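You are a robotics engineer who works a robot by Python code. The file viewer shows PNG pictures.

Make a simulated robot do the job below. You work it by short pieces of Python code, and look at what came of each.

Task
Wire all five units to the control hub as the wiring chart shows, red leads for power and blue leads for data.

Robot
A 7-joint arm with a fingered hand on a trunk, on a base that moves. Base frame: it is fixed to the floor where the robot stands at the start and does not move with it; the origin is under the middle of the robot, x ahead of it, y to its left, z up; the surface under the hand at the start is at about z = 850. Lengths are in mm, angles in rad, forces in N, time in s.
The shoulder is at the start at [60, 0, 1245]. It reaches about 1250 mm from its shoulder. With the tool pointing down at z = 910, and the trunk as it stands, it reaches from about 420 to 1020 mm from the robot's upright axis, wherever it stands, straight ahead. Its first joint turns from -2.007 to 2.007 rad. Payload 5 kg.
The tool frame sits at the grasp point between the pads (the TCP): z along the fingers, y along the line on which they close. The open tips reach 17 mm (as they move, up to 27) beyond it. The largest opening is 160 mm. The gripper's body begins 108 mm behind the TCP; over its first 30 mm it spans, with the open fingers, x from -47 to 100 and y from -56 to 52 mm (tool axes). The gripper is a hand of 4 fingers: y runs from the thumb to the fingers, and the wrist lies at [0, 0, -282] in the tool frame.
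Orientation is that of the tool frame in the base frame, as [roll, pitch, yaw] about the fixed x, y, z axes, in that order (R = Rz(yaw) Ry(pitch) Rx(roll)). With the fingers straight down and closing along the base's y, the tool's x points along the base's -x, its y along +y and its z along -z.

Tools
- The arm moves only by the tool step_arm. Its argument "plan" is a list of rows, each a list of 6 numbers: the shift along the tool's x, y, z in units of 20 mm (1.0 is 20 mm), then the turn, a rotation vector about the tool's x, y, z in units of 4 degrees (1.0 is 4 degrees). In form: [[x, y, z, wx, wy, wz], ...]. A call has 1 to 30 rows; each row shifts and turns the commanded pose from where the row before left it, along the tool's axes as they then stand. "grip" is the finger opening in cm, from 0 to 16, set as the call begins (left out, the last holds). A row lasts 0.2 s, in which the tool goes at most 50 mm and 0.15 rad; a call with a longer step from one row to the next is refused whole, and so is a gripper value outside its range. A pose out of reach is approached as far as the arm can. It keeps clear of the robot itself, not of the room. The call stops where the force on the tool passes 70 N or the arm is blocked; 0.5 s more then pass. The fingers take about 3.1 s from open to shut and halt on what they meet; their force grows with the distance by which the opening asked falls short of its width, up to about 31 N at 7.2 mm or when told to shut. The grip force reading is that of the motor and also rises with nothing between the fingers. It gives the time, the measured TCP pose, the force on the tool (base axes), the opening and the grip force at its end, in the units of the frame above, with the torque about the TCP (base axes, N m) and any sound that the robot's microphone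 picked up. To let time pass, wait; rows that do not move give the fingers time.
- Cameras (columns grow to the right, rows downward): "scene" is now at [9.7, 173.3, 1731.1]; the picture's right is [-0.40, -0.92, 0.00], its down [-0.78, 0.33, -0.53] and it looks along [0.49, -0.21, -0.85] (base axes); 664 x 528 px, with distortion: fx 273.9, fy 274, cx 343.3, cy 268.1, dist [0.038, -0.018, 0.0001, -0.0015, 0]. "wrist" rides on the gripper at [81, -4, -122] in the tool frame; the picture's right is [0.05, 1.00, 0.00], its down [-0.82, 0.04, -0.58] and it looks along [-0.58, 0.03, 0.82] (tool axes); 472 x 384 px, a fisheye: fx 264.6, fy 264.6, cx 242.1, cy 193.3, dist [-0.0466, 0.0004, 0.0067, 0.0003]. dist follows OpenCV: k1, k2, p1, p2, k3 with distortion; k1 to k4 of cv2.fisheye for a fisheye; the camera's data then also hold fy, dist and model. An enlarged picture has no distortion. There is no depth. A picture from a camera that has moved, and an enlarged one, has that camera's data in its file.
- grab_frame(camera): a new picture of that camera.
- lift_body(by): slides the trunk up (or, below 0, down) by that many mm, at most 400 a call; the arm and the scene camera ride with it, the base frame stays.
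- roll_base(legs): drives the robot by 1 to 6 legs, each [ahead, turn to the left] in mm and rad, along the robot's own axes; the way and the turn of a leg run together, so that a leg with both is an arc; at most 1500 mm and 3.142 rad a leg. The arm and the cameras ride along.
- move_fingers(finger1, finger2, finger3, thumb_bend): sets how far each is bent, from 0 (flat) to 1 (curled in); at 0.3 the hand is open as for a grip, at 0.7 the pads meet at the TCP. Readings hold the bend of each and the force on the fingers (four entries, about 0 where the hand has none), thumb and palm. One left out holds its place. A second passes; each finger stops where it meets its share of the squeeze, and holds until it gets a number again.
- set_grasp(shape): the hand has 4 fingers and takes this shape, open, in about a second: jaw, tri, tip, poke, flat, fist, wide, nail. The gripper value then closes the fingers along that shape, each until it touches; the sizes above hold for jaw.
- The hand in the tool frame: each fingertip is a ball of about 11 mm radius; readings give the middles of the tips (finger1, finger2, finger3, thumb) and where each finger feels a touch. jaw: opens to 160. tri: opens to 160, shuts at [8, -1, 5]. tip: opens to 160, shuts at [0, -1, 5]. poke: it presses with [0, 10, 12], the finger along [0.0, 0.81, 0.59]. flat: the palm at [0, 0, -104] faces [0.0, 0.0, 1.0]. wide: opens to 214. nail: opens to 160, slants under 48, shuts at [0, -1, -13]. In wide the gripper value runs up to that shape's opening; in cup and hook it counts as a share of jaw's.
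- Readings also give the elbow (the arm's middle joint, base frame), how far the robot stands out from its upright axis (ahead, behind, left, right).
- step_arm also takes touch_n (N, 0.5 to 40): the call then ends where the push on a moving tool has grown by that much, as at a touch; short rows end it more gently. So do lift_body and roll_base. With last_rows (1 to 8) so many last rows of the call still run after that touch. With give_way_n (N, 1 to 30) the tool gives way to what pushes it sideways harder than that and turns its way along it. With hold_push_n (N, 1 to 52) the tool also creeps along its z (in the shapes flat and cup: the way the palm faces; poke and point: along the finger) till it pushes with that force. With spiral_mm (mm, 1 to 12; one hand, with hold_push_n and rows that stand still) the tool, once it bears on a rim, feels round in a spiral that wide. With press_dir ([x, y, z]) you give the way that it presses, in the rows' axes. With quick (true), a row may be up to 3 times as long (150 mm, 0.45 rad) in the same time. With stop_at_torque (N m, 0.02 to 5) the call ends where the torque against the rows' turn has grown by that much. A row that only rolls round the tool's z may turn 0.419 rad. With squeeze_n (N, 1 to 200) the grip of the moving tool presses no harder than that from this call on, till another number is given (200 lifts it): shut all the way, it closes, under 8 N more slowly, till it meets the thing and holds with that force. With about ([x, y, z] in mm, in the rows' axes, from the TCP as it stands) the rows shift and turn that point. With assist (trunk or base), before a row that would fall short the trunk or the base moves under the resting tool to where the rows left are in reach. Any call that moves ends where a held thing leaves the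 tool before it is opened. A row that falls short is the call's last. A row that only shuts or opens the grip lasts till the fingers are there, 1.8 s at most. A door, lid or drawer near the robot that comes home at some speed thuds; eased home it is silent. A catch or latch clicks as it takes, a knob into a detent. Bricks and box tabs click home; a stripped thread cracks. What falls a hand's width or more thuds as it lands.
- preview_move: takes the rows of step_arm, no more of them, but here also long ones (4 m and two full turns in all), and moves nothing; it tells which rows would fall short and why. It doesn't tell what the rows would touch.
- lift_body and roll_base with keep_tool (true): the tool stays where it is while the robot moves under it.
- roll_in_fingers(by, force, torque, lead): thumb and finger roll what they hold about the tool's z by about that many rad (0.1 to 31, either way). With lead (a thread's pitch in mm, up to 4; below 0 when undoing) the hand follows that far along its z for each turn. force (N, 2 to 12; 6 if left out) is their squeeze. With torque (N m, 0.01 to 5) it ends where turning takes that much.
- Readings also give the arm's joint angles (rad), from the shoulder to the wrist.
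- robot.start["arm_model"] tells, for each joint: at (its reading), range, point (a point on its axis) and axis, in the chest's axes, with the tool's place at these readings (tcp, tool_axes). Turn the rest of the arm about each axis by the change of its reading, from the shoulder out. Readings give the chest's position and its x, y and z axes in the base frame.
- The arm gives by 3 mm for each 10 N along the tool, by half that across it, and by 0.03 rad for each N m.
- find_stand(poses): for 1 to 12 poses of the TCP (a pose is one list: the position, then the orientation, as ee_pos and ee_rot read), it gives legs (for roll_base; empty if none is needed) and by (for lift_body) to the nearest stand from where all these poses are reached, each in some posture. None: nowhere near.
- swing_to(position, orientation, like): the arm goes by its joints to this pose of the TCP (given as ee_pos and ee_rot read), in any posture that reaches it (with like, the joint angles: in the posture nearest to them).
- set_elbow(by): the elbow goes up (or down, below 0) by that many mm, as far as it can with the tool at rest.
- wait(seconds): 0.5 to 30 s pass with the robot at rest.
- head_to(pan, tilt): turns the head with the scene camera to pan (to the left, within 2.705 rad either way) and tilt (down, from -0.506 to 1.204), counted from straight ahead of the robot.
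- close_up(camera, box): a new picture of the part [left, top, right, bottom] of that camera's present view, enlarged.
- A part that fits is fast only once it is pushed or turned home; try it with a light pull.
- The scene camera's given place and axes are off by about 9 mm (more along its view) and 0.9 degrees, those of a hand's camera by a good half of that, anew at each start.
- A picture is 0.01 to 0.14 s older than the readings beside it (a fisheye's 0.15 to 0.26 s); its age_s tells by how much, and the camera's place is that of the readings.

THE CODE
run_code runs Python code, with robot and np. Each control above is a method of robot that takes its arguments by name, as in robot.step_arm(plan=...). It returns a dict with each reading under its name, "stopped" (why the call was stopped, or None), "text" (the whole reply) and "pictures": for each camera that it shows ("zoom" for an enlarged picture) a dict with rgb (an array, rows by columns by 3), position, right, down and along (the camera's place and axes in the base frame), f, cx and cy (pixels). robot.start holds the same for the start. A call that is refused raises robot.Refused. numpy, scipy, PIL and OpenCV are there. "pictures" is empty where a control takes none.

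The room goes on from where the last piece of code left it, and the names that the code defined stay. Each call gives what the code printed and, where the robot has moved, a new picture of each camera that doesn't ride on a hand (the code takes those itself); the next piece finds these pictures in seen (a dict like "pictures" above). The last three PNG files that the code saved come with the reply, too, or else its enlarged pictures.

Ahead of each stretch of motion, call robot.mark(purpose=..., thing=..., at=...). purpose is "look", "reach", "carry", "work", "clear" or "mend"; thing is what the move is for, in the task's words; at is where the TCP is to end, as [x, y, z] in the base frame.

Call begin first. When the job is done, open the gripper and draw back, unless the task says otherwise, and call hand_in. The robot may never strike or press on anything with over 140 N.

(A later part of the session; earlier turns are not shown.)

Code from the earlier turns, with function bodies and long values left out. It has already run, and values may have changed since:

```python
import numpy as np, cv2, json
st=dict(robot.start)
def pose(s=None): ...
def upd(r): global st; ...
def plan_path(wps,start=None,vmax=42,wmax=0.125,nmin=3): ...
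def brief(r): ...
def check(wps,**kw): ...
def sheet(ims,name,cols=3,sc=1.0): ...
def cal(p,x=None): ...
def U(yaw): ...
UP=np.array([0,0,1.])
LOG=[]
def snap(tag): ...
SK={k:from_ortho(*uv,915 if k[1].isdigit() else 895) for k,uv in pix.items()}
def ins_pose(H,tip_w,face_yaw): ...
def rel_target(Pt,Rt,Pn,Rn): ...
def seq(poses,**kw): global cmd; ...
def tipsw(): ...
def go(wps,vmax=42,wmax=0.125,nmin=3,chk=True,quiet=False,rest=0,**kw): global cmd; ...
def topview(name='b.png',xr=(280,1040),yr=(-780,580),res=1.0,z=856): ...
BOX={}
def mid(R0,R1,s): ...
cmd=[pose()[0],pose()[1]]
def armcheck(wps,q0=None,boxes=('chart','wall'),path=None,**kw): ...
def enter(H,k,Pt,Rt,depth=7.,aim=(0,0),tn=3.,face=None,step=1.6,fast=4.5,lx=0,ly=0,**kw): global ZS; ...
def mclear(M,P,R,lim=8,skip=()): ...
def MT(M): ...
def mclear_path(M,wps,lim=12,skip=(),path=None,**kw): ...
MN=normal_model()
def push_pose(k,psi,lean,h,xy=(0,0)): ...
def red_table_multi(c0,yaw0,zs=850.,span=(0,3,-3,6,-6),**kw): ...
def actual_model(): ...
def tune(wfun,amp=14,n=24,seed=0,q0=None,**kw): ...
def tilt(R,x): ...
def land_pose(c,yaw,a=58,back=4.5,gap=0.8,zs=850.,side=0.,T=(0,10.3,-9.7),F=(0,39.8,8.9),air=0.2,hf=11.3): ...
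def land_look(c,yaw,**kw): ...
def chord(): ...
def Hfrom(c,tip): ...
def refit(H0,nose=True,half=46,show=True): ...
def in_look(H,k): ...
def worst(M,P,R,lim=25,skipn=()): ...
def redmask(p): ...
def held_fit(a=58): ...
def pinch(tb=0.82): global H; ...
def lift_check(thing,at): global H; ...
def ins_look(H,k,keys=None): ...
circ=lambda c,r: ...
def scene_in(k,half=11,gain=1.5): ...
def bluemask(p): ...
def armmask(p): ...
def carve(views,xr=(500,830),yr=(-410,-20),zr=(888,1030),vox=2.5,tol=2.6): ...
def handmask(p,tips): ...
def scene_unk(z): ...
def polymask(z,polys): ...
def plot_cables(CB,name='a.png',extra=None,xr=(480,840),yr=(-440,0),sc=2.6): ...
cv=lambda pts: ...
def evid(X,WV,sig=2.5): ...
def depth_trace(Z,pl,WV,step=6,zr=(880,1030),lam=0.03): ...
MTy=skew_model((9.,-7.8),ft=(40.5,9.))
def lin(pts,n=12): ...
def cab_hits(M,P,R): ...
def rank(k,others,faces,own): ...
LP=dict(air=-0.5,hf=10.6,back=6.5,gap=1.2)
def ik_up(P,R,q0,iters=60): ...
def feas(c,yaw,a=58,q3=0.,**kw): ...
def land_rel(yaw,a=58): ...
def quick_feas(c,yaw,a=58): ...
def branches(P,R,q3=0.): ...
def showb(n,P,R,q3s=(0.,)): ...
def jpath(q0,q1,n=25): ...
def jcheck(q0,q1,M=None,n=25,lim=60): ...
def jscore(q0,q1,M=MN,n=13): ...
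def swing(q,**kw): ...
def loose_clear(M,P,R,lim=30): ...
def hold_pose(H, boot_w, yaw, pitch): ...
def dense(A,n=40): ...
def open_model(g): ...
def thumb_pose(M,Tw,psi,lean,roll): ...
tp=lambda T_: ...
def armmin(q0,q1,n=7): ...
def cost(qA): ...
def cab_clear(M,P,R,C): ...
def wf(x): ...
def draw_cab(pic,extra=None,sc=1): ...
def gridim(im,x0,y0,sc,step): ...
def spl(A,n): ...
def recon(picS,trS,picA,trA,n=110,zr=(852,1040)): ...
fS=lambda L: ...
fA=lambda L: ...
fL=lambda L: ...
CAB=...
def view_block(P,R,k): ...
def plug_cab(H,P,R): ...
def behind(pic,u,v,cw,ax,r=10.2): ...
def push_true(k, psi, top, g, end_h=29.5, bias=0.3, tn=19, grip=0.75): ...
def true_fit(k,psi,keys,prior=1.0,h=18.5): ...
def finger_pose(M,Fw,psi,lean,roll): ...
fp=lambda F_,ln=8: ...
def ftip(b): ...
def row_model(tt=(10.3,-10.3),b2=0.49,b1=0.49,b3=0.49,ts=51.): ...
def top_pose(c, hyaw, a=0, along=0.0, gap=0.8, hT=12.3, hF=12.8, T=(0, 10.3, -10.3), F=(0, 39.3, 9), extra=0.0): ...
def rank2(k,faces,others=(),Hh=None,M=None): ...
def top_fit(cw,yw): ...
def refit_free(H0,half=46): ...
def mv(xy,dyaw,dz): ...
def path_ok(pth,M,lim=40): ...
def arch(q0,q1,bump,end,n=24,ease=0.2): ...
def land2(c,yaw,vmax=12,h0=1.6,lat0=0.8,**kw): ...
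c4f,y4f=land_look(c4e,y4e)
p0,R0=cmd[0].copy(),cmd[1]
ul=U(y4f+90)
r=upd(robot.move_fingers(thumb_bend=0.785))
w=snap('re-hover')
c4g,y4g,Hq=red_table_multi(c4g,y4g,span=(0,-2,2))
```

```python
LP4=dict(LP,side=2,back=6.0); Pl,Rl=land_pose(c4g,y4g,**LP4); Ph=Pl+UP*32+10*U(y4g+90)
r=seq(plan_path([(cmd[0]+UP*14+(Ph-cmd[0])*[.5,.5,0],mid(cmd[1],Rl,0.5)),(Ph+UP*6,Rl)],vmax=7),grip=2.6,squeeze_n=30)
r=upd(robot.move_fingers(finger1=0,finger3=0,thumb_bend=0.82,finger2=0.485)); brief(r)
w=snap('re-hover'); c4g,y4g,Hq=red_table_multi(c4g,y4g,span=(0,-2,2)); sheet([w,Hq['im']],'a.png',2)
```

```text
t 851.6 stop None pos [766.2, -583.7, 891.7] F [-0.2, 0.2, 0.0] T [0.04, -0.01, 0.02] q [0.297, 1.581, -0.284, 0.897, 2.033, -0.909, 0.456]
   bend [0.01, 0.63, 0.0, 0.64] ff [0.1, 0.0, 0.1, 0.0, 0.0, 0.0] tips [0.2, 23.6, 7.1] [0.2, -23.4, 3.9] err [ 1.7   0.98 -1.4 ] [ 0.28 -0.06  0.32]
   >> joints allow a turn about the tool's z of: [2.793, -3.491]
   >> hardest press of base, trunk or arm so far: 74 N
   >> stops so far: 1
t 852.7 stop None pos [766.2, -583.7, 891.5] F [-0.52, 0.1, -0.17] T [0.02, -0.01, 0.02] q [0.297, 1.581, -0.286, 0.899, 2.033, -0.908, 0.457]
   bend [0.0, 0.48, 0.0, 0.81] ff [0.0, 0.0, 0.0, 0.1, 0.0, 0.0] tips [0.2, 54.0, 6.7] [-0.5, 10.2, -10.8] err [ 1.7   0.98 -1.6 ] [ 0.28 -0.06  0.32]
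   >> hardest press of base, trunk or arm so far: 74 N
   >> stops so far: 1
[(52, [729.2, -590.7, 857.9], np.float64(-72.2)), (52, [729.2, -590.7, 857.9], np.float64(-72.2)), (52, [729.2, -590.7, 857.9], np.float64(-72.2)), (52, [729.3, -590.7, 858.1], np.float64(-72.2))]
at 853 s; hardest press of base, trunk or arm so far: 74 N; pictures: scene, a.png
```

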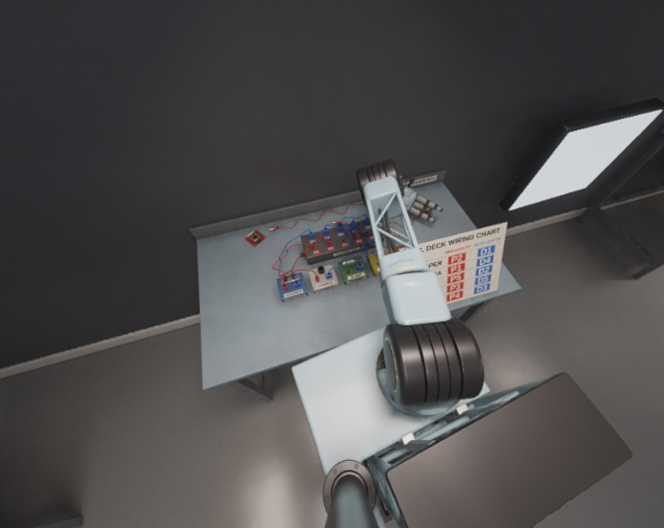

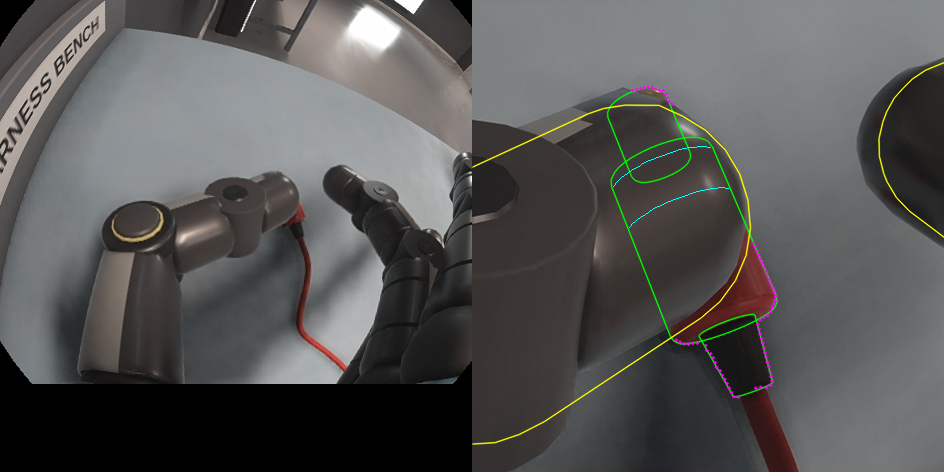

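```python
r=land2(c4g,y4g,**dict(LP,side=2,back=6.0,air=-0.2))
c4h,y4h=land_look(c4g,y4g)
```

```text
T [ -0.   10.2 -10.8] F [ 0.  38.3  9.2] clearance {'f2/table': 4.6, 'f3/table': 8.9, 'thumb/table': -0.0, 'palm/table': 7.8}
t 854.1 stop None pos [755.5, -588.0, 856.5] F [-0.5, -0.5, 0.2] T [-0.03, -0.03, -0.01] q [0.314, 1.663, -0.279, 0.81, 2.028, -0.948, 0.442]
   bend [0.0, 0.48, 0.0, 0.81] ff [0.1, 0.1, 0.0, 0.0, 0.0, 0.1] tips [-0.2, 54.4, 6.4] [-0.5, 10.2, -10.8] err [ 1.28  0.52 -1.17] [ 0.   -0.16  0.38]
   >> joints allow a turn about the tool's z of: [2.793, -3.491]
   >> hardest press of base, trunk or arm so far: 74 N
   >> stops so far: 1
t 854.6 stop None pos [755.0, -587.1, 856.0] F [0.3, -0.3, 1.1] T [0.07, -0.03, -0.01] q [0.314, 1.667, -0.278, 0.806, 2.028, -0.948, 0.442]
   bend [0.0, 0.48, 0.0, 0.82] ff [0.1, 0.0, 0.0, 0.0, 1.7, 0.0] tips [-0.2, 54.4, 6.4] [-0.5, 10.2, -10.8] err [0.99 1.28 0.12] [ 0.   -0.16  0.38]
   >> touch: [-, -, -, [-11.8, -13.2, -19.2]]
   >> joints allow a turn about the tool's z of: [2.793, -3.491]
   >> hardest press of base, trunk or arm so far: 74 N
   >> stops so far: 1
nail over table 1.3 closed finger z 12.1 tips z [71.7 17.5 20.8 13.2]
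red: c [-2.14 25.57  5.64] tip [10.76 17.07 24.91] axis [ 0.52 -0.34  0.78] med 0.30 [60, 41, 20] [16, 25] ring 
   lying at [ 728.97 -589.64  858.46] yaw -72.2 pitch -0.2
1 along -8.3 lat -26.2 up 9.0
3 along -6.7 lat 21.0 up 4.8
at 855 s; hardest press of base, trunk or arm so far: 74 N; pictures: scene, a.png
```

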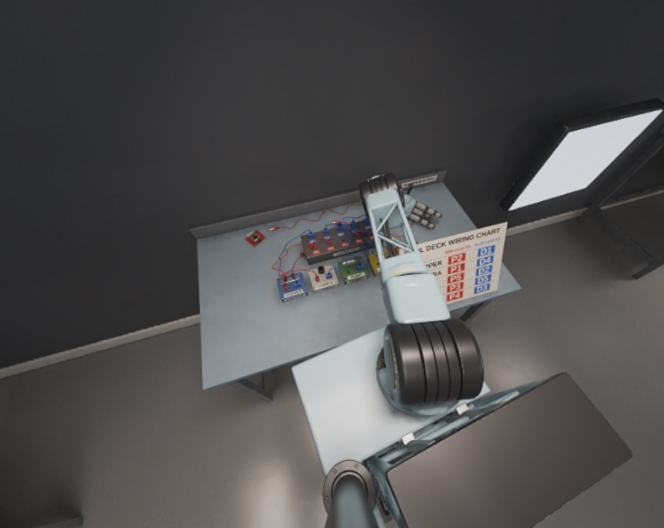

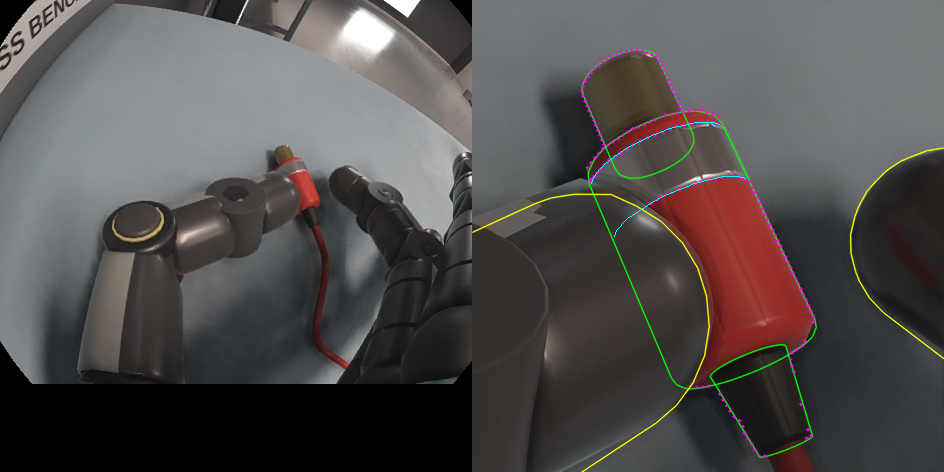

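```python
r=upd(robot.move_fingers(finger2=0.66)); brief(r); print('tips z',(tipsw()[:,2]-850).round(1))
w=snap('closed'); H=held_fit(); chord(); sheet([w,H['im']],'a.png',2)
```

```text
t 855.8 stop None pos [754.4, -587.7, 858.7] F [-1.53, 1.19, 5.64] T [0.03, 0.1, -0.04] q [0.314, 1.663, -0.279, 0.81, 2.028, -0.949, 0.44]
   bend [0.0, 0.56, 0.0, 0.79] ff [0.0, 4.9, 0.1, 0.0, 8.1, 0.1] tips [-0.5, 36.4, 9.4] [0.2, 6.2, -7.6] err [0.39 0.68 2.82] [-0.07  0.01  0.32]
   >> touch: [-, [-1.5, 28.8, 6.8], -, [-6.1, 7.0, -0.2]]
   >> hardest press of base, trunk or arm so far: 74 N
   >> stops so far: 1
tips z [74.8 13.8 23.8 14. ]
inl 98 c [-0.99 19.55  7.44] tip [11.97  9.89 26.12] a 58.4 side -0.8
contact (off-centre deg, axial deg, dist) [(12.5, 3.4, 8.1), (60.3, 11.7, 9.8)] forces 4.9 8.1 span 34.7 opening 108.7
   offset d 4.1 back 5.2
chord 23.3
at 856 s; hardest press of base, trunk or arm so far: 74 N; pictures: scene, a.png
```

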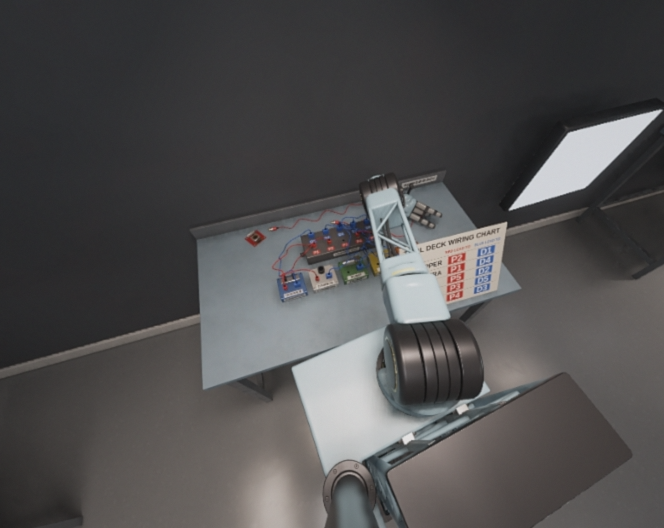

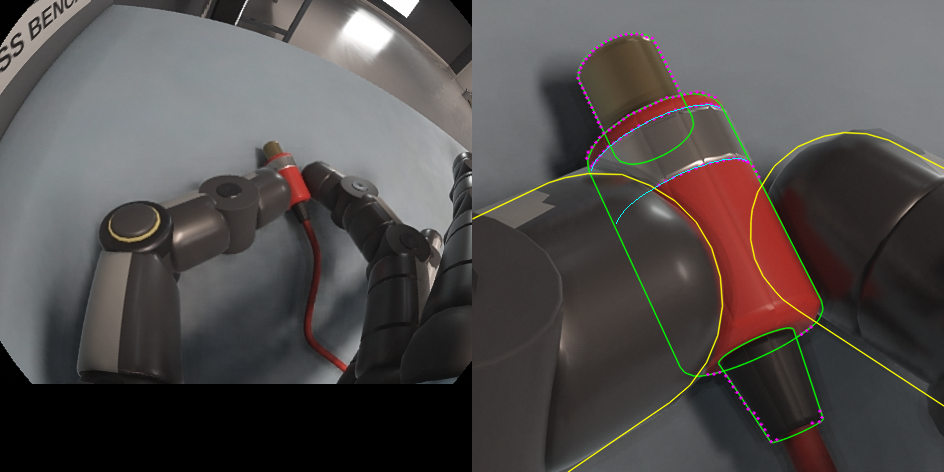

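```python
lift_check('red lead for the lamp, to the lamp power socket',SK['Lp']+[0,0,20])
```

```text
t 857.4 stop None pos [755.2, -586.9, 866.3] F [0.0, 0.5, -0.4] T [0.01, 0.01, -0.02] q [0.309, 1.639, -0.279, 0.845, 2.021, -0.941, 0.45]
   bend [0.0, 0.55, 0.0, 0.79] ff [0.1, 5.4, 0.1, 0.0, 5.9, 0.0] tips [-0.4, 39.1, 9.9] [0.2, 9.2, -7.1] err [ 1.19  1.48 -0.58] [ 0.05 -0.11  0.22]
   >> touch: [-, [-2.4, 30.6, 7.2], -, [-1.9, 17.8, -1.2]]
   >> joints allow a turn about the tool's z of: [2.793, -3.491]
   >> hardest press of base, trunk or arm so far: 74 N
   >> stops so far: 1
inl 104 c [-1.64 21.84  9.73] tip [11.39 11.47 27.97] a 58.1 side -2.7
contact (off-centre deg, axial deg, dist) [(17.9, 3.3, 9.1), (11.3, -1.9, 10.6)] forces 5.4 5.9 span 34.4 opening 105.7
   offset d 5.7 back 6.3
chord 15.3
at 857 s; hardest press of base, trunk or arm so far: 74 N; pictures: scene, a.png
```

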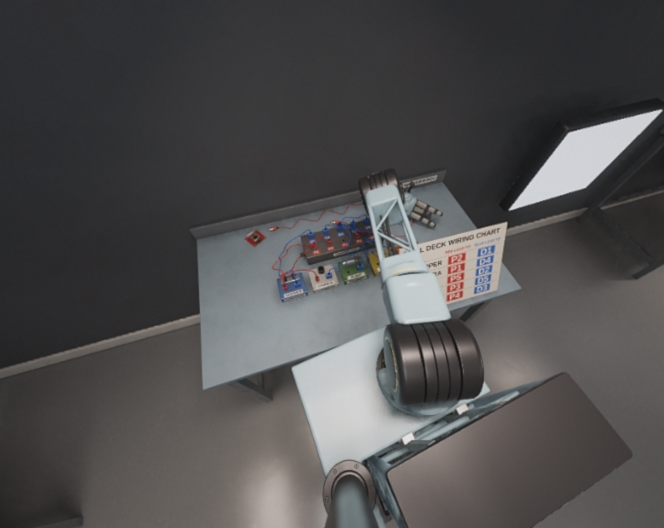

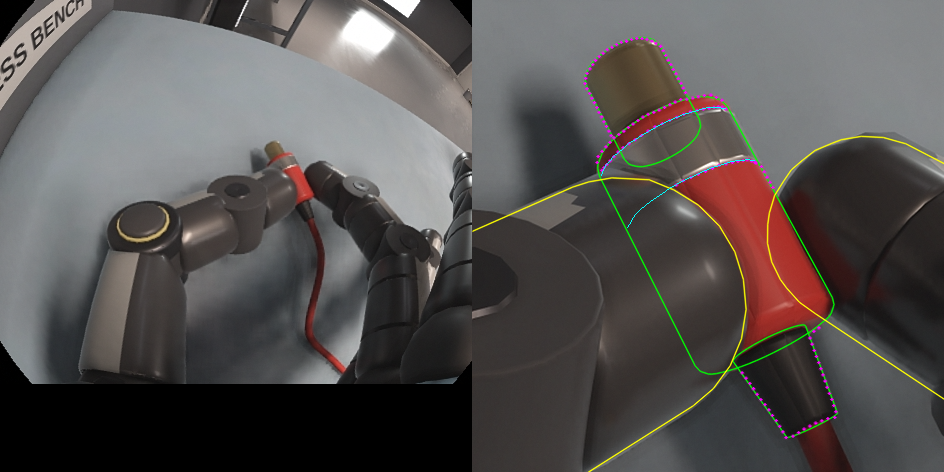

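```python
P,R=pose(); b0=P+R@(H['c']-24*H['R'][:,0]); print(b0)
wpsD=[hold_pose(H,[752,-625,895],-62,0),hold_pose(H,[752,-725,995],-58,3),hold_pose(H,[725,-768,1110],-53,8)]
kw=dict(vmax=24,wmax=0.1); t_=check(wpsD,**kw); print(t_); qs=armcheck(wpsD,**kw); print(np.array(qs)[::3].round(2)); print(mclear_path(MTy,wpsD,lim=40,**kw)); assert t_.startswith('every')
r=go(wpsD,rest=1,**kw)
T_=topview('b.png',xr=(480,1000),yr=(-620,60),res=0.7)
w=snap('drag'); H=refit(H); sheet([w,H['im']],'a.png',2)
```

```text
[ 722.93 -571.22  866.36]
every row is in reach
arm axis distances {'wdrum/wall': (122, '4/15')} end q [ 0.57  1.27 -0.21  0.95  1.98 -0.64 -0.09] elbow [ 469. -271. 1502.]
[[ 0.32  1.64 -0.28  0.82  2.02 -0.93  0.43]
 [ 0.38  1.62 -0.29  0.77  1.98 -0.85  0.33]
 [ 0.44  1.55 -0.28  0.78  1.97 -0.79  0.22]
 [ 0.5   1.47 -0.26  0.8   1.98 -0.73  0.09]
 [ 0.54  1.33 -0.23  0.92  1.97 -0.66 -0.02]]
{'f2/table': (16.9, '1/15'), 'f3/table': (26.0, '1/15'), 'thumb/table': (15.3, '1/15'), 'palm/table': (24.4, '1/15')}
t 860.8 stop None pos [762.8, -774.9, 1103.6] F [0.3, -0.7, -0.2] T [-0.03, -0.02, 0.01] q [0.559, 1.279, -0.223, 0.944, 2.005, -0.635, -0.112]
   bend [0.0, 0.55, 0.0, 0.79] ff [0.1, 5.1, 0.0, 0.1, 5.8, 0.0] tips [-0.4, 39.1, 9.9] [0.2, 9.2, -7.1] err [ 2.8   0.01 -2.6 ] [-0.    0.13  0.38]
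   >> touch: [-, [-2.7, 31.5, 7.5], -, [-1.9, 17.8, -1.3]]
   >> joints allow a turn about the tool's z of: [3.491, -2.967]
   >> hardest press of base, trunk or arm so far: 74 N
   >> stops so far: 1
inl 114 c [-1.46 21.62  9.51] tip [12.02 11.45 27.53] a 56.9 side -2.6
contact (off-centre deg, axial deg, dist) [(20.8, 0.9, 8.3), (11.1, -2.5, 10.6)] forces 5.1 5.8 span 34.4 opening 105.8
   offset d 5.6 back 6.2
at 861 s; hardest press of base, trunk or arm so far: 74 N; pictures: scene, b.png, a.png
```

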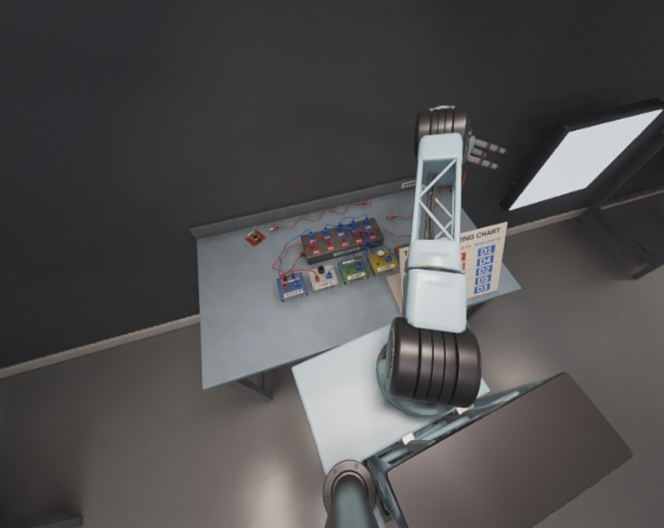

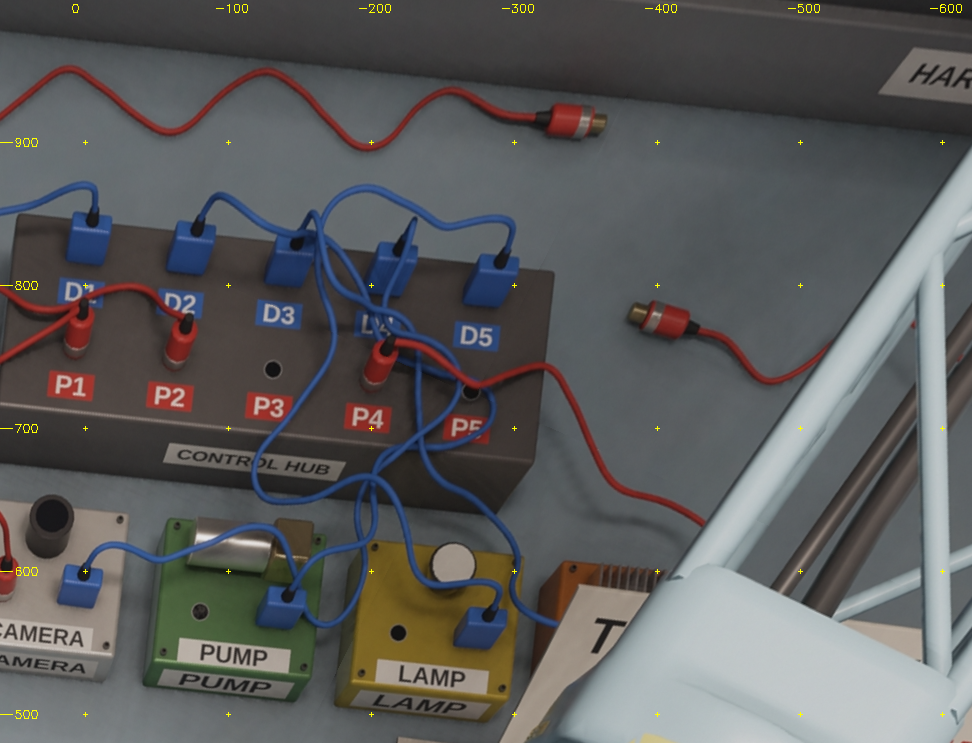

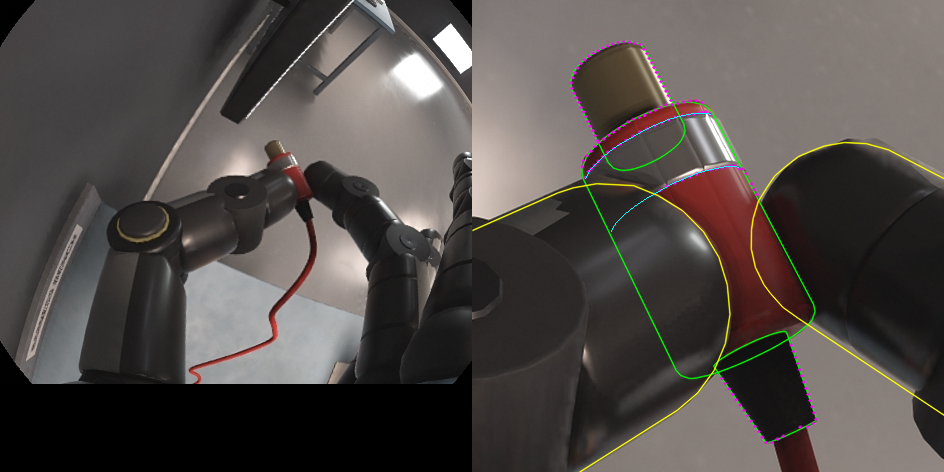

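```python
BOX.pop('looseR4l',None); Mh=actual_model()
def top5(M,P,R,lim=25,n=5): return dict(sorted(mclear(MT(M),P,R,lim=lim).items(),key=lambda x:x[1])[:n])
for f in (84,88,92,96,100):
    print(f,top5(Mh,*ins_pose(H,SK['Lp']-5*UP,f)),'| off',top5(Mh,*ins_pose(H,SK['Lp']+[-12,22,14],f),n=3))
print((CAB['B5'][-32::3]-SK['Lp']).round().tolist()); print((CAB['B4'][80:104:2]-SK['Lp']).round().tolist()); print(BOX['chart'],BOX['bulb'])
for f in (100,110,120,130): print('push',f,top5(MN,*push_pose('Lp',f,25,33.),n=3),top5(MN,*push_pose('Lp',f,12,33.),n=3))
```

```text
84 {'f2/bulb': 5.0, 'thumb/unitL': 12.7, 'f2/unitL': 12.8} | off {}
88 {'f2/bulb': 6.5, 'thumb/unitL': 12.7, 'f2/unitL': 12.8} | off {}
92 {'f2/bulb': 8.1, 'thumb/unitL': 12.7, 'f2/unitL': 12.8, 'palm/chart': 23.7, 'f1/bootUd': 24.8} | off {}
96 {'f2/bulb': 9.8, 'thumb/unitL': 12.7, 'f2/unitL': 12.8, 'palm/chart': 15.2, 'f1/bootUd': 23.8} | off {'palm/chart': 24.7}
100 {'palm/chart': 7.7, 'f2/bulb': 11.4, 'thumb/unitL': 12.7, 'f2/unitL': 12.8, 'f1/bootUd': 22.4} | off {'palm/chart': 17.4}
[[68.0, 47.0, 70.0], [61.0, 36.0, 77.0], [50.0, 28.0, 77.0], [39.0, 22.0, 74.0], [28.0, 17.0, 68.0], [19.0, 11.0, 59.0], [11.0, 2.0, 53.0], [6.0, -11.0, 52.0], [4.0, -23.0, 57.0], [1.0, -35.0, 59.0], [-3.0, -46.0, 46.0]]
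[[54.0, 40.0, 40.0], [51.0, 37.0, 36.0], [48.0, 35.0, 32.0], [44.0, 33.0, 29.0], [40.0, 31.0, 25.0], [36.0, 30.0, 22.0], [31.0, 31.0, 20.0], [27.0, 32.0, 16.0], [29.0, 42.0, 17.0], [30.0, 52.0, 18.0], [31.0, 57.0, 18.0], [34.0, 68.0, 25.0]]
(array([ 341.54, -411.28,  987.  ]), array([  5.  , 210.  , 154.13]), array([[ 0.87,  0.11,  0.48],
       [-0.09,  0.99, -0.05],
       [-0.48,  0.  ,  0.88]])) (array([ 576.12, -235.43,  896.63]), array([14. , 14. ,  9.5]), array([[ 0.99,  0.11,  0.  ],
       [-0.11,  0.99, -0.  ],
       [-0.  ,  0.  ,  1.  ]]))
push 100 {'f1/hub': 2.7, 'f2/bulb': 11.2, 'thumb/unitL': 16.3} {'f1/hub': 10.6, 'f2/bulb': 11.9, 'thumb/unitL': 16.6}
push 110 {'f1/hub': 7.3, 'f2/bulb': 11.7, 'f3/plugP4': 14.7} {'f3/plugP4': 10.5, 'f1/hub': 13.3, 'f2/bulb': 13.4}
push 120 {'f2/bulb': 13.1, 'f1/motor': 14.5, 'thumb/unitL': 16.3} {'f2/bulb': 14.9, 'thumb/unitL': 16.6, 'thumb/plugLd': 17.3}
push 130 {'f1/motor': 2.6, 'f2/bulb': 14.9, 'thumb/plugLd': 15.3} {'f1/motor': 9.8, 'thumb/plugLd': 15.2, 'thumb/unitL': 16.6}
at 861 s; hardest press of base, trunk or arm so far: 74 N; pictures: none, as the robot has not moved
```

```python
FACE=90; Pi,Ri=ins_pose(H,SK['Lp']+12*UP,FACE); Pa=Pi+[-10,23,85]; Pb=Pi+[-12,22,3]
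P0,R0=cmd[0].copy(),cmd[1]
def wf(x): return [(P0+0.42*(Pa-P0)*[1,1,0]+[45,0,-5],tilt(mid(R0,Ri,0.45),x)),(P0+0.8*(Pa-P0)*[1,1,0]+[35,25,-35],tilt(mid(R0,Ri,0.85),0.4*np.array(x))),(Pa+[6,6,0],Ri),(Pb+UP*12,Ri)]
kw=dict(vmax=28,wmax=0.115); wps,qs=tune(wf,amp=20,**kw); print(np.array(qs)[::3].round(2))
pth=plan_path(wps,**kw); print(len(pth)); qs=path_ok(pth,Mh,lim=45); print([(i,cab_hits(Mh,p,R_)) for i,(p,R_) in enumerate(pth) if cab_hits(Mh,p,R_)],min(plug_cab(H,*p) for p in pth)); print(check(wps,**kw))
```

```text
cost 5.39 x [  9.2 -13. ] end q [-0.08  1.13 -0.19  2.46  0.43 -1.02 -0.42] arm dist 148 plain cost 5.85
[[ 0.54  1.25 -0.24  1.01  1.98 -0.62 -0.11]
 [ 0.44  1.14 -0.3   1.28  1.83 -0.52 -0.16]
 [ 0.34  1.05 -0.34  1.5   1.68 -0.47 -0.26]
 [ 0.26  0.97 -0.34  1.67  1.57 -0.44 -0.43]
 [ 0.16  0.91 -0.36  1.87  1.29 -0.46 -0.39]
 [ 0.1   0.86 -0.32  2.07  0.97 -0.56 -0.32]
 [ 0.03  0.83 -0.3   2.24  0.78 -0.67 -0.37]
 [-0.05  0.83 -0.28  2.38  0.65 -0.76 -0.45]
 [-0.09  0.89 -0.24  2.49  0.51 -0.86 -0.46]
 [-0.09  1.03 -0.2   2.5   0.44 -0.98 -0.45]]
30
arm axis distances {} end q [-0.08  1.13 -0.19  2.46  0.43 -1.02 -0.42] elbow [ 528.   28. 1570.]
  max dq 0.14 max step 27 mm 0.11 rad {'palm/chart': (14.2, '24/30'), 'thumb/chart': (41.4, '24/30'), 'f2/unitL': (44.8, '30/30'), 'thumb/unitL': (44.7, '30/30'), 'f2/bulb': (45.0, '30/30'), 'f2/plugUd': (43.1, '30/30'), 'f2/bootUd': (43.9, '30/30')}
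[] 20.0
every row is in reach
at 861 s; hardest press of base, trunk or arm so far: 74 N; pictures: scene
```

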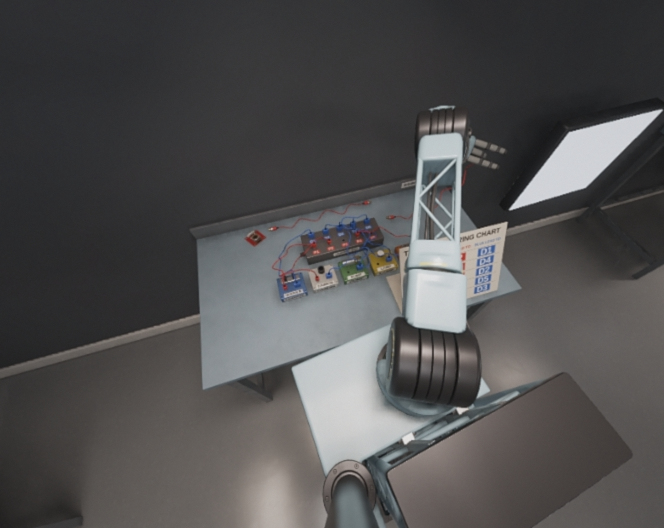

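```python
def wf(x): return [(P0+0.42*(Pa-P0)*[1,1,0]+[50,0,-5],tilt(mid(R0,Ri,0.43),x)),(P0+0.8*(Pa-P0)*[1,1,0]+[60,65,-35],tilt(mid(R0,Ri,0.8),0.4*np.array(x))),(Pa+[18,32,5],mid(R0,Ri,0.985)),(Pb+UP*30+[0,6,0],Ri),(Pb,Ri)]
wps,qs=tune(wf,amp=20,**kw); pth=plan_path(wps,**kw); print(len(pth)); qs=path_ok(pth,Mh,lim=45); print([(i,cab_hits(Mh,p,R_)) for i,(p,R_) in enumerate(pth) if cab_hits(Mh,p,R_)],min(plug_cab(H,*p) for p in pth)); print(check(wps,**kw)); print(np.array([p+R_@H['tip']-SK['Lp'] for p,R_ in pth[-12:]]).round().tolist())
```

```text
cost 5.42 x [ 5.5 -9.2] end q [-0.19  1.18 -0.28  2.45  0.39 -0.99 -0.29] arm dist 144 plain cost 5.83
31
arm axis distances {} end q [-0.19  1.18 -0.28  2.45  0.39 -0.99 -0.29] elbow [ 531.   78. 1545.]
  max dq 0.11 max step 27 mm 0.11 rad {'palm/chart': (36.2, '31/31'), 'f2/motor': (39.4, '31/31'), 'f2/unitL': (32.8, '31/31'), 'thumb/unitL': (32.7, '31/31'), 'f2/plugUd': (36.3, '31/31'), 'f2/bootUd': (37.0, '31/31'), 'f2/unitU': (44.5, '31/31'), 'thumb/unitU': (43.8, '31/31'), 'f1/motor': (44.4, '31/31'), 'f2/bulb': (37.4, '31/31'), 'f1/bootUd': (41.9, '31/31')}
[] 20.4
every row is in reach
[[117.0, -87.0, 176.0], [109.0, -60.0, 173.0], [98.0, -35.0, 166.0], [80.0, -16.0, 153.0], [61.0, 3.0, 139.0], [42.0, 22.0, 126.0], [23.0, 40.0, 113.0], [7.0, 51.0, 97.0], [-2.0, 41.0, 73.0], [-10.0, 30.0, 49.0], [-12.0, 24.0, 27.0], [-12.0, 22.0, 15.0]]
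at 861 s; hardest press of base, trunk or arm so far: 74 N; pictures: scene
```

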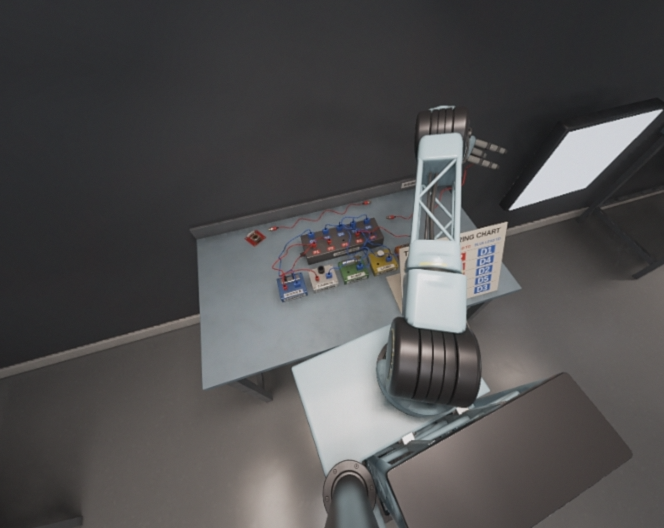

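```python
r=go(wps,rest=1,**kw)
H,Pt,Rt=ins_look(H,'Lp'); w=LOG[-1]['w']; sheet([draw_cab(cal(w),sc=2)],'b.png',1)
```

```text
t 868.4 stop None pos [503.6, -183.9, 924.7] F [0.0, -0.3, -0.2] T [-0.03, -0.02, 0.0] q [-0.192, 1.187, -0.288, 2.447, 0.38, -0.99, -0.278]
   bend [0.0, 0.55, 0.0, 0.79] ff [0.1, 5.4, 0.0, 0.1, 5.5, 0.0] tips [-0.4, 39.1, 9.9] [0.2, 9.2, -7.1] err [-1.81  0.    0.74] [0.2  0.16 0.33]
   >> touch: [-, [-3.3, 30.9, 7.3], -, [-1.9, 17.8, -0.2]]
   >> joints allow a turn about the tool's z of: [5.061, -2.618]
   >> hardest press of base, trunk or arm so far: 74 N
   >> stops so far: 1
inl 101 c [-0.93 21.26  8.89] tip [12.93 11.1  26.63] a 55.8 side -2.8
contact (off-centre deg, axial deg, dist) [(22.9, -0.8, 9.1), (13.2, 1.2, 11.2)] forces 5.4 5.5 span 34.4 opening 105.8
   offset d 5.1 back 6.1
Lp [-0.42 -1.62  0.  ] 0.2 60 2.5 True
TIP-SOCKET (hub axes) [-17.47  22.82  16.31] axis deg [-0.54  1.19] face 90.5 true-read [-0.33  1.19  0.61]
at 868 s; hardest press of base, trunk or arm so far: 74 N; pictures: scene, a.png, b.png
```

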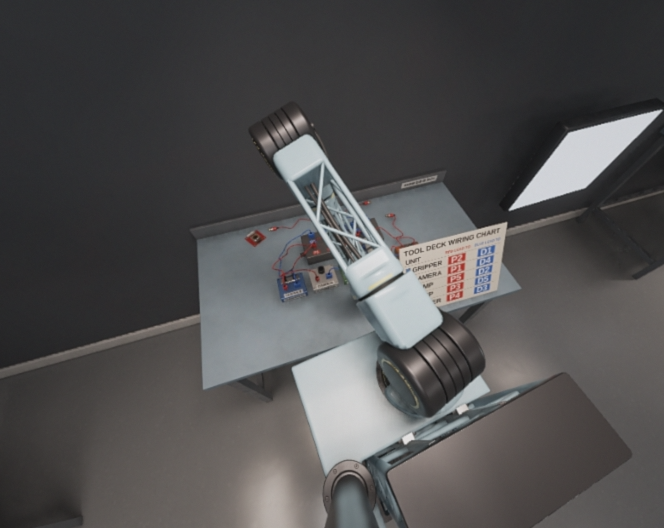

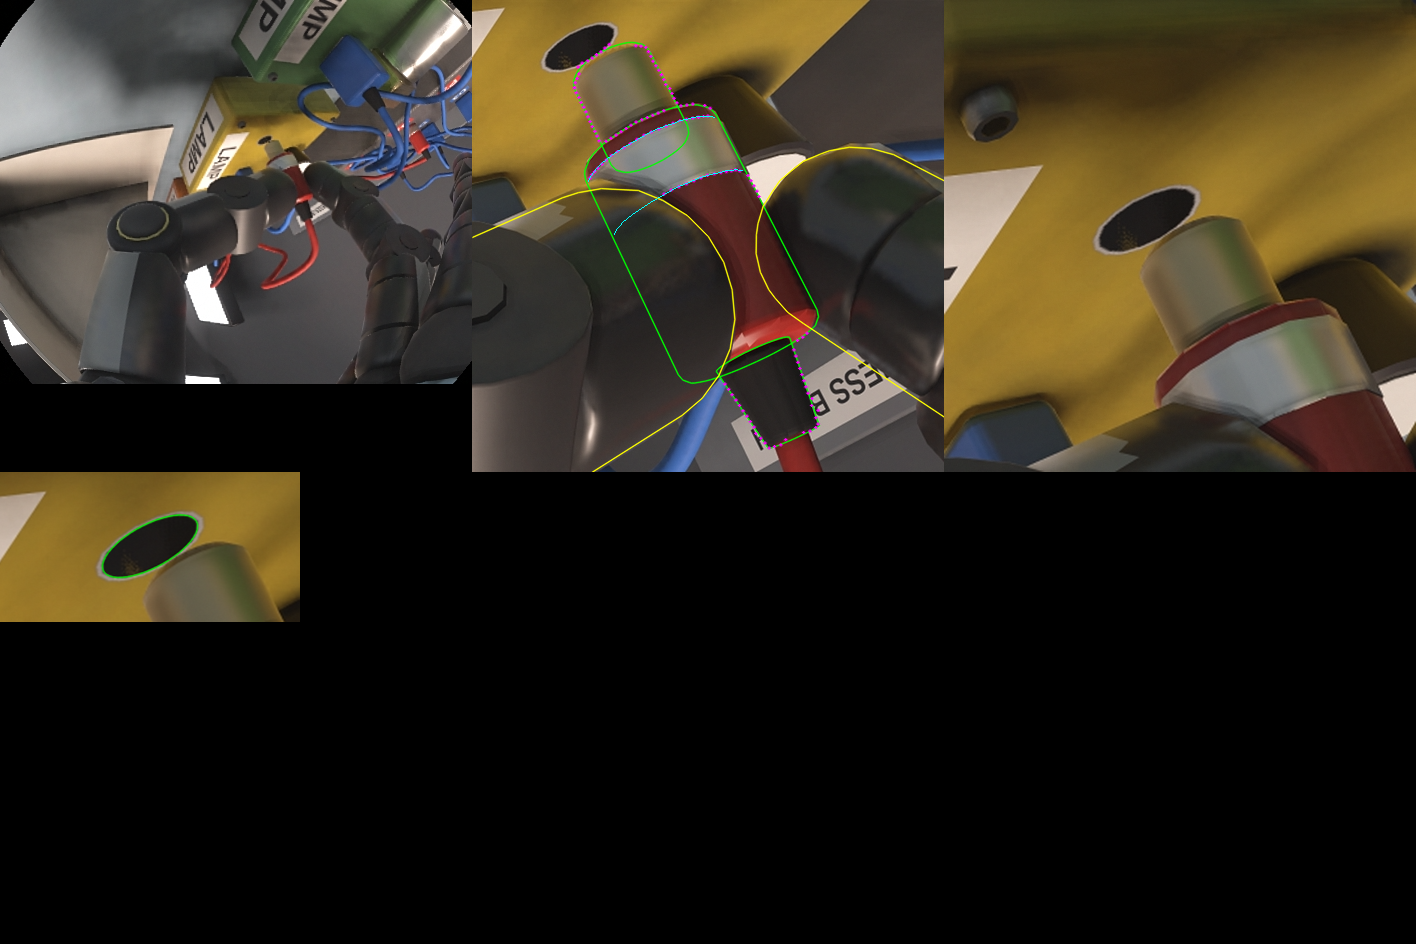

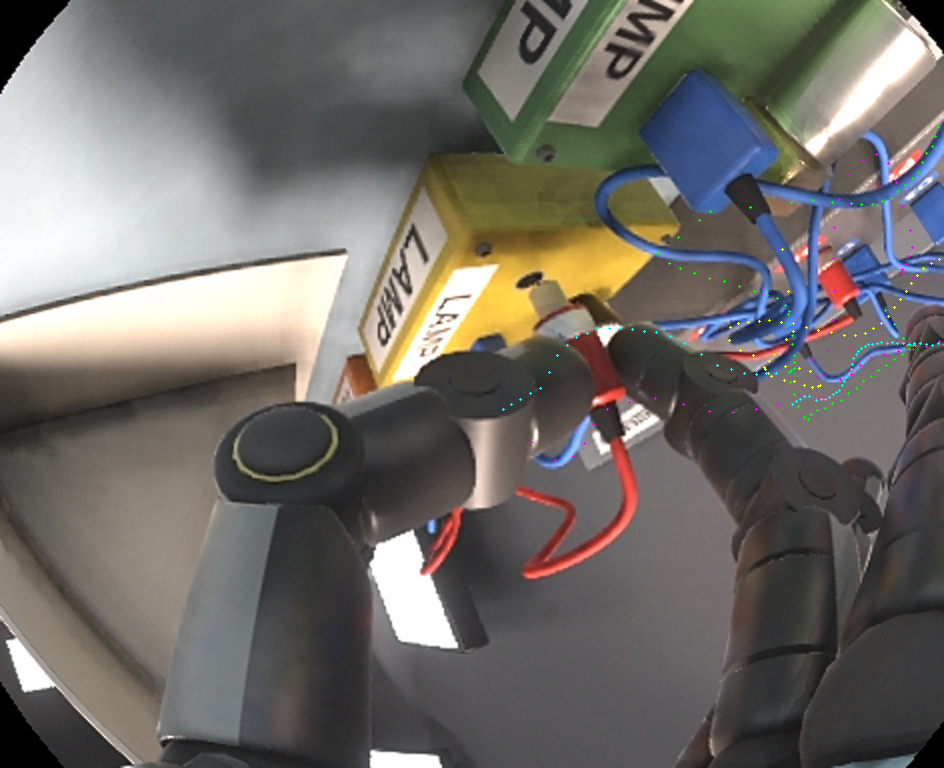

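```python
Pn,Rn=ins_pose(H,SK['Lp']+9*UP,FACE); P1_,R1_=rel_target(Pt,Rt,Pn,Rn); p0=cmd[0].copy()
wps=[(p0+(P1_-p0)*[0.3,0.3,1.25],mid(cmd[1],R1_,0.5)),(p0+(P1_-p0)*[0.8,0.8,1.2],R1_),(P1_,R1_)]
r=go(wps,vmax=7,rest=2)
H,Pt,Rt=ins_look(H,'Lp')
```

```text
t 870.2 stop None pos [521.0, -208.2, 915.9] F [0.27, 0.22, -0.45] T [0.01, -0.02, 0.05] q [-0.171, 1.21, -0.316, 2.395, 0.372, -0.974, -0.29]
   bend [0.0, 0.55, 0.0, 0.79] ff [0.0, 5.3, 0.0, 0.1, 5.5, 0.0] tips [-0.4, 39.1, 9.9] [0.2, 9.2, -7.1] err [ 0.84 -0.4  -0.59] [ 0.15 -0.06  0.44]
   >> touch: [-, [-2.6, 31.1, 7.4], -, [-2.2, 17.6, -0.8]]
   >> joints allow a turn about the tool's z of: [5.061, -2.443]
   >> hardest press of base, trunk or arm so far: 74 N
   >> stops so far: 1
inl 108 c [-1.06 21.34  9.07] tip [12.56 11.35 27.09] a 56.5 side -2.2
contact (off-centre deg, axial deg, dist) [(19.8, 1.3, 8.7), (13.9, -0.7, 10.8)] forces 5.3 5.5 span 34.4 opening 105.8
   offset d 5.2 back 6.2
Lp [-1.68 -1.86  0.  ] 0.22 60 2.48 True
TIP-SOCKET (hub axes) [ 2.55 -1.15  7.27] axis deg [ 0.78 -0.78] face 90.0 true-read [-1.02  0.72  0.21]
at 870 s; hardest press of base, trunk or arm so far: 74 N; pictures: scene, a.png
```

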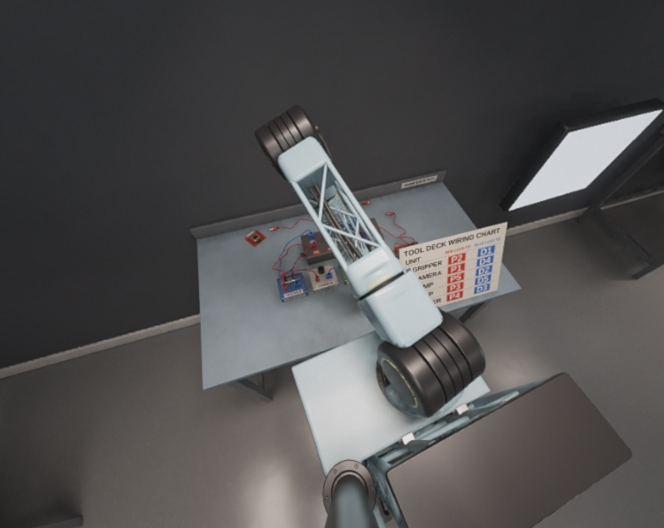

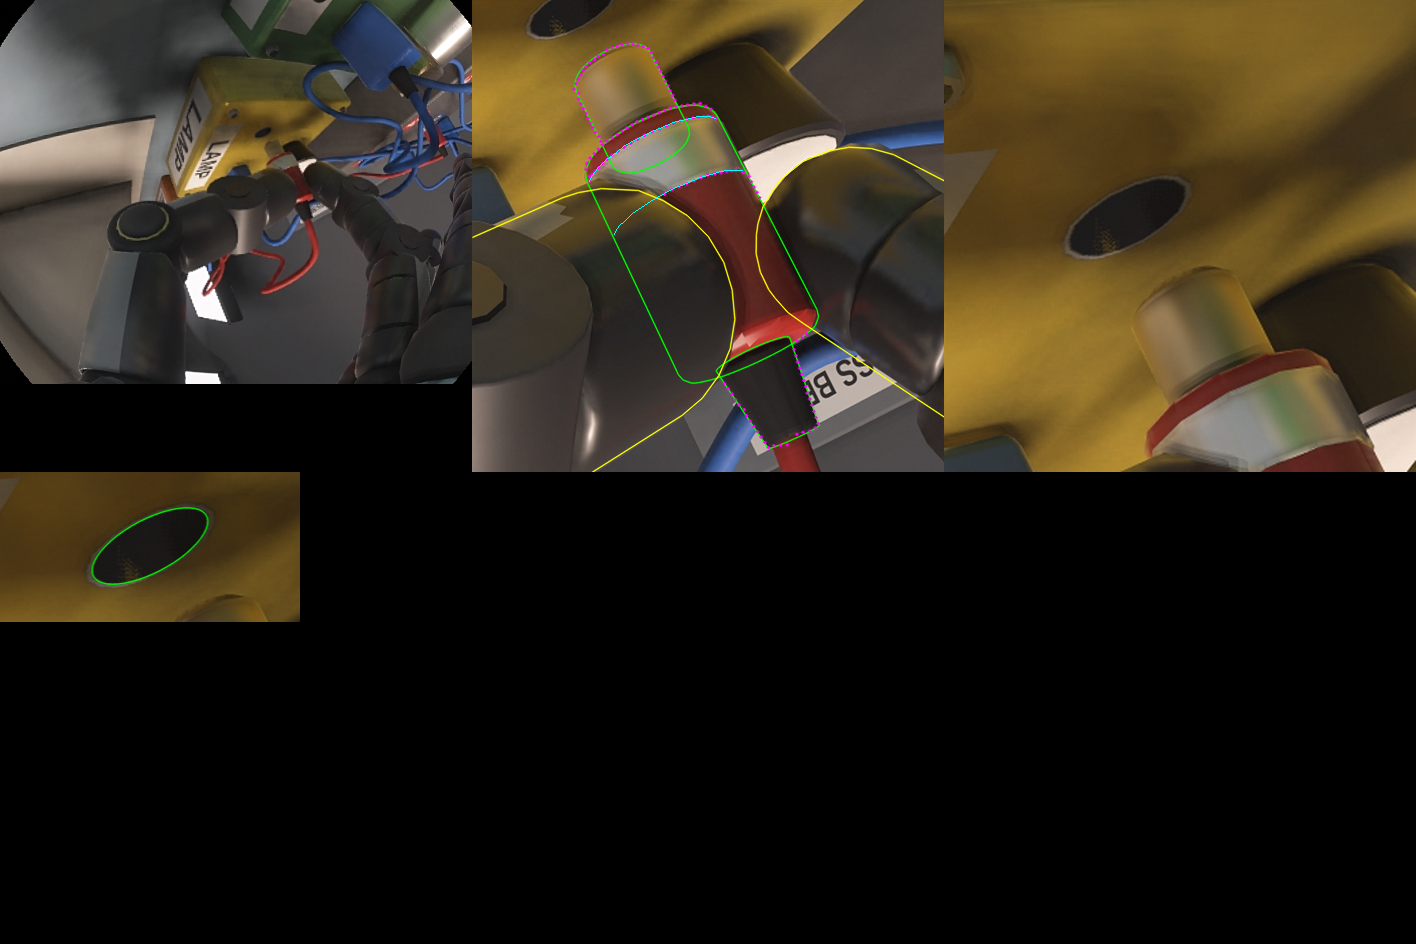

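```python
robot.mark(purpose='work',thing='red plug into the lamp power socket',at=[float(v) for v in ins_pose(H,SK['Lp']-5*UP,FACE)[0]])
r=enter(H,'Lp',Pt,Rt,depth=5,aim=(0.3,-0.4),tn=2.2,face=FACE,step=1.1,fast=2.5)
Hs=in_look(H,'Lp')
```

```text
t 872.5 stop None pos [517.4, -207.2, 904.8] F [0.6, -0.5, 2.0] T [0.02, -0.06, -0.03] q [-0.159, 1.225, -0.309, 2.382, 0.358, -0.967, -0.284]
   bend [0.0, 0.58, 0.0, 0.76] ff [0.0, 3.0, 0.0, 0.0, 2.6, 0.0] tips [0.2, 33.4, 9.0] [-0.3, 7.1, -10.9] err [-0.87 -0.05  0.29] [-0.05  0.07  0.35]
   >> touch: [-, [-2.4, 25.8, 8.4], -, [-5.6, 10.9, 1.1]]
   >> joints allow a turn about the tool's z of: [5.061, -2.443]
   >> hardest press of base, trunk or arm so far: 74 N
   >> stops so far: 1
depth about 4.1
inl 18 c [ 0.12 23.46  9.35] tip [20.04 14.96 21.22] a 35.9 side -5.4
contact (off-centre deg, axial deg, dist) [(36.5, 1.6, 8.1), (41.7, 0.8, 13.7)] forces 3.0 2.6 span 33.0 opening 108.2
   offset d 5.0 back 4.0
tip rel socket [ 0.16  9.15 -2.71] lean deg [  3.31 -20.05]
at 873 s; hardest press of base, trunk or arm so far: 74 N; pictures: scene, a.png
```

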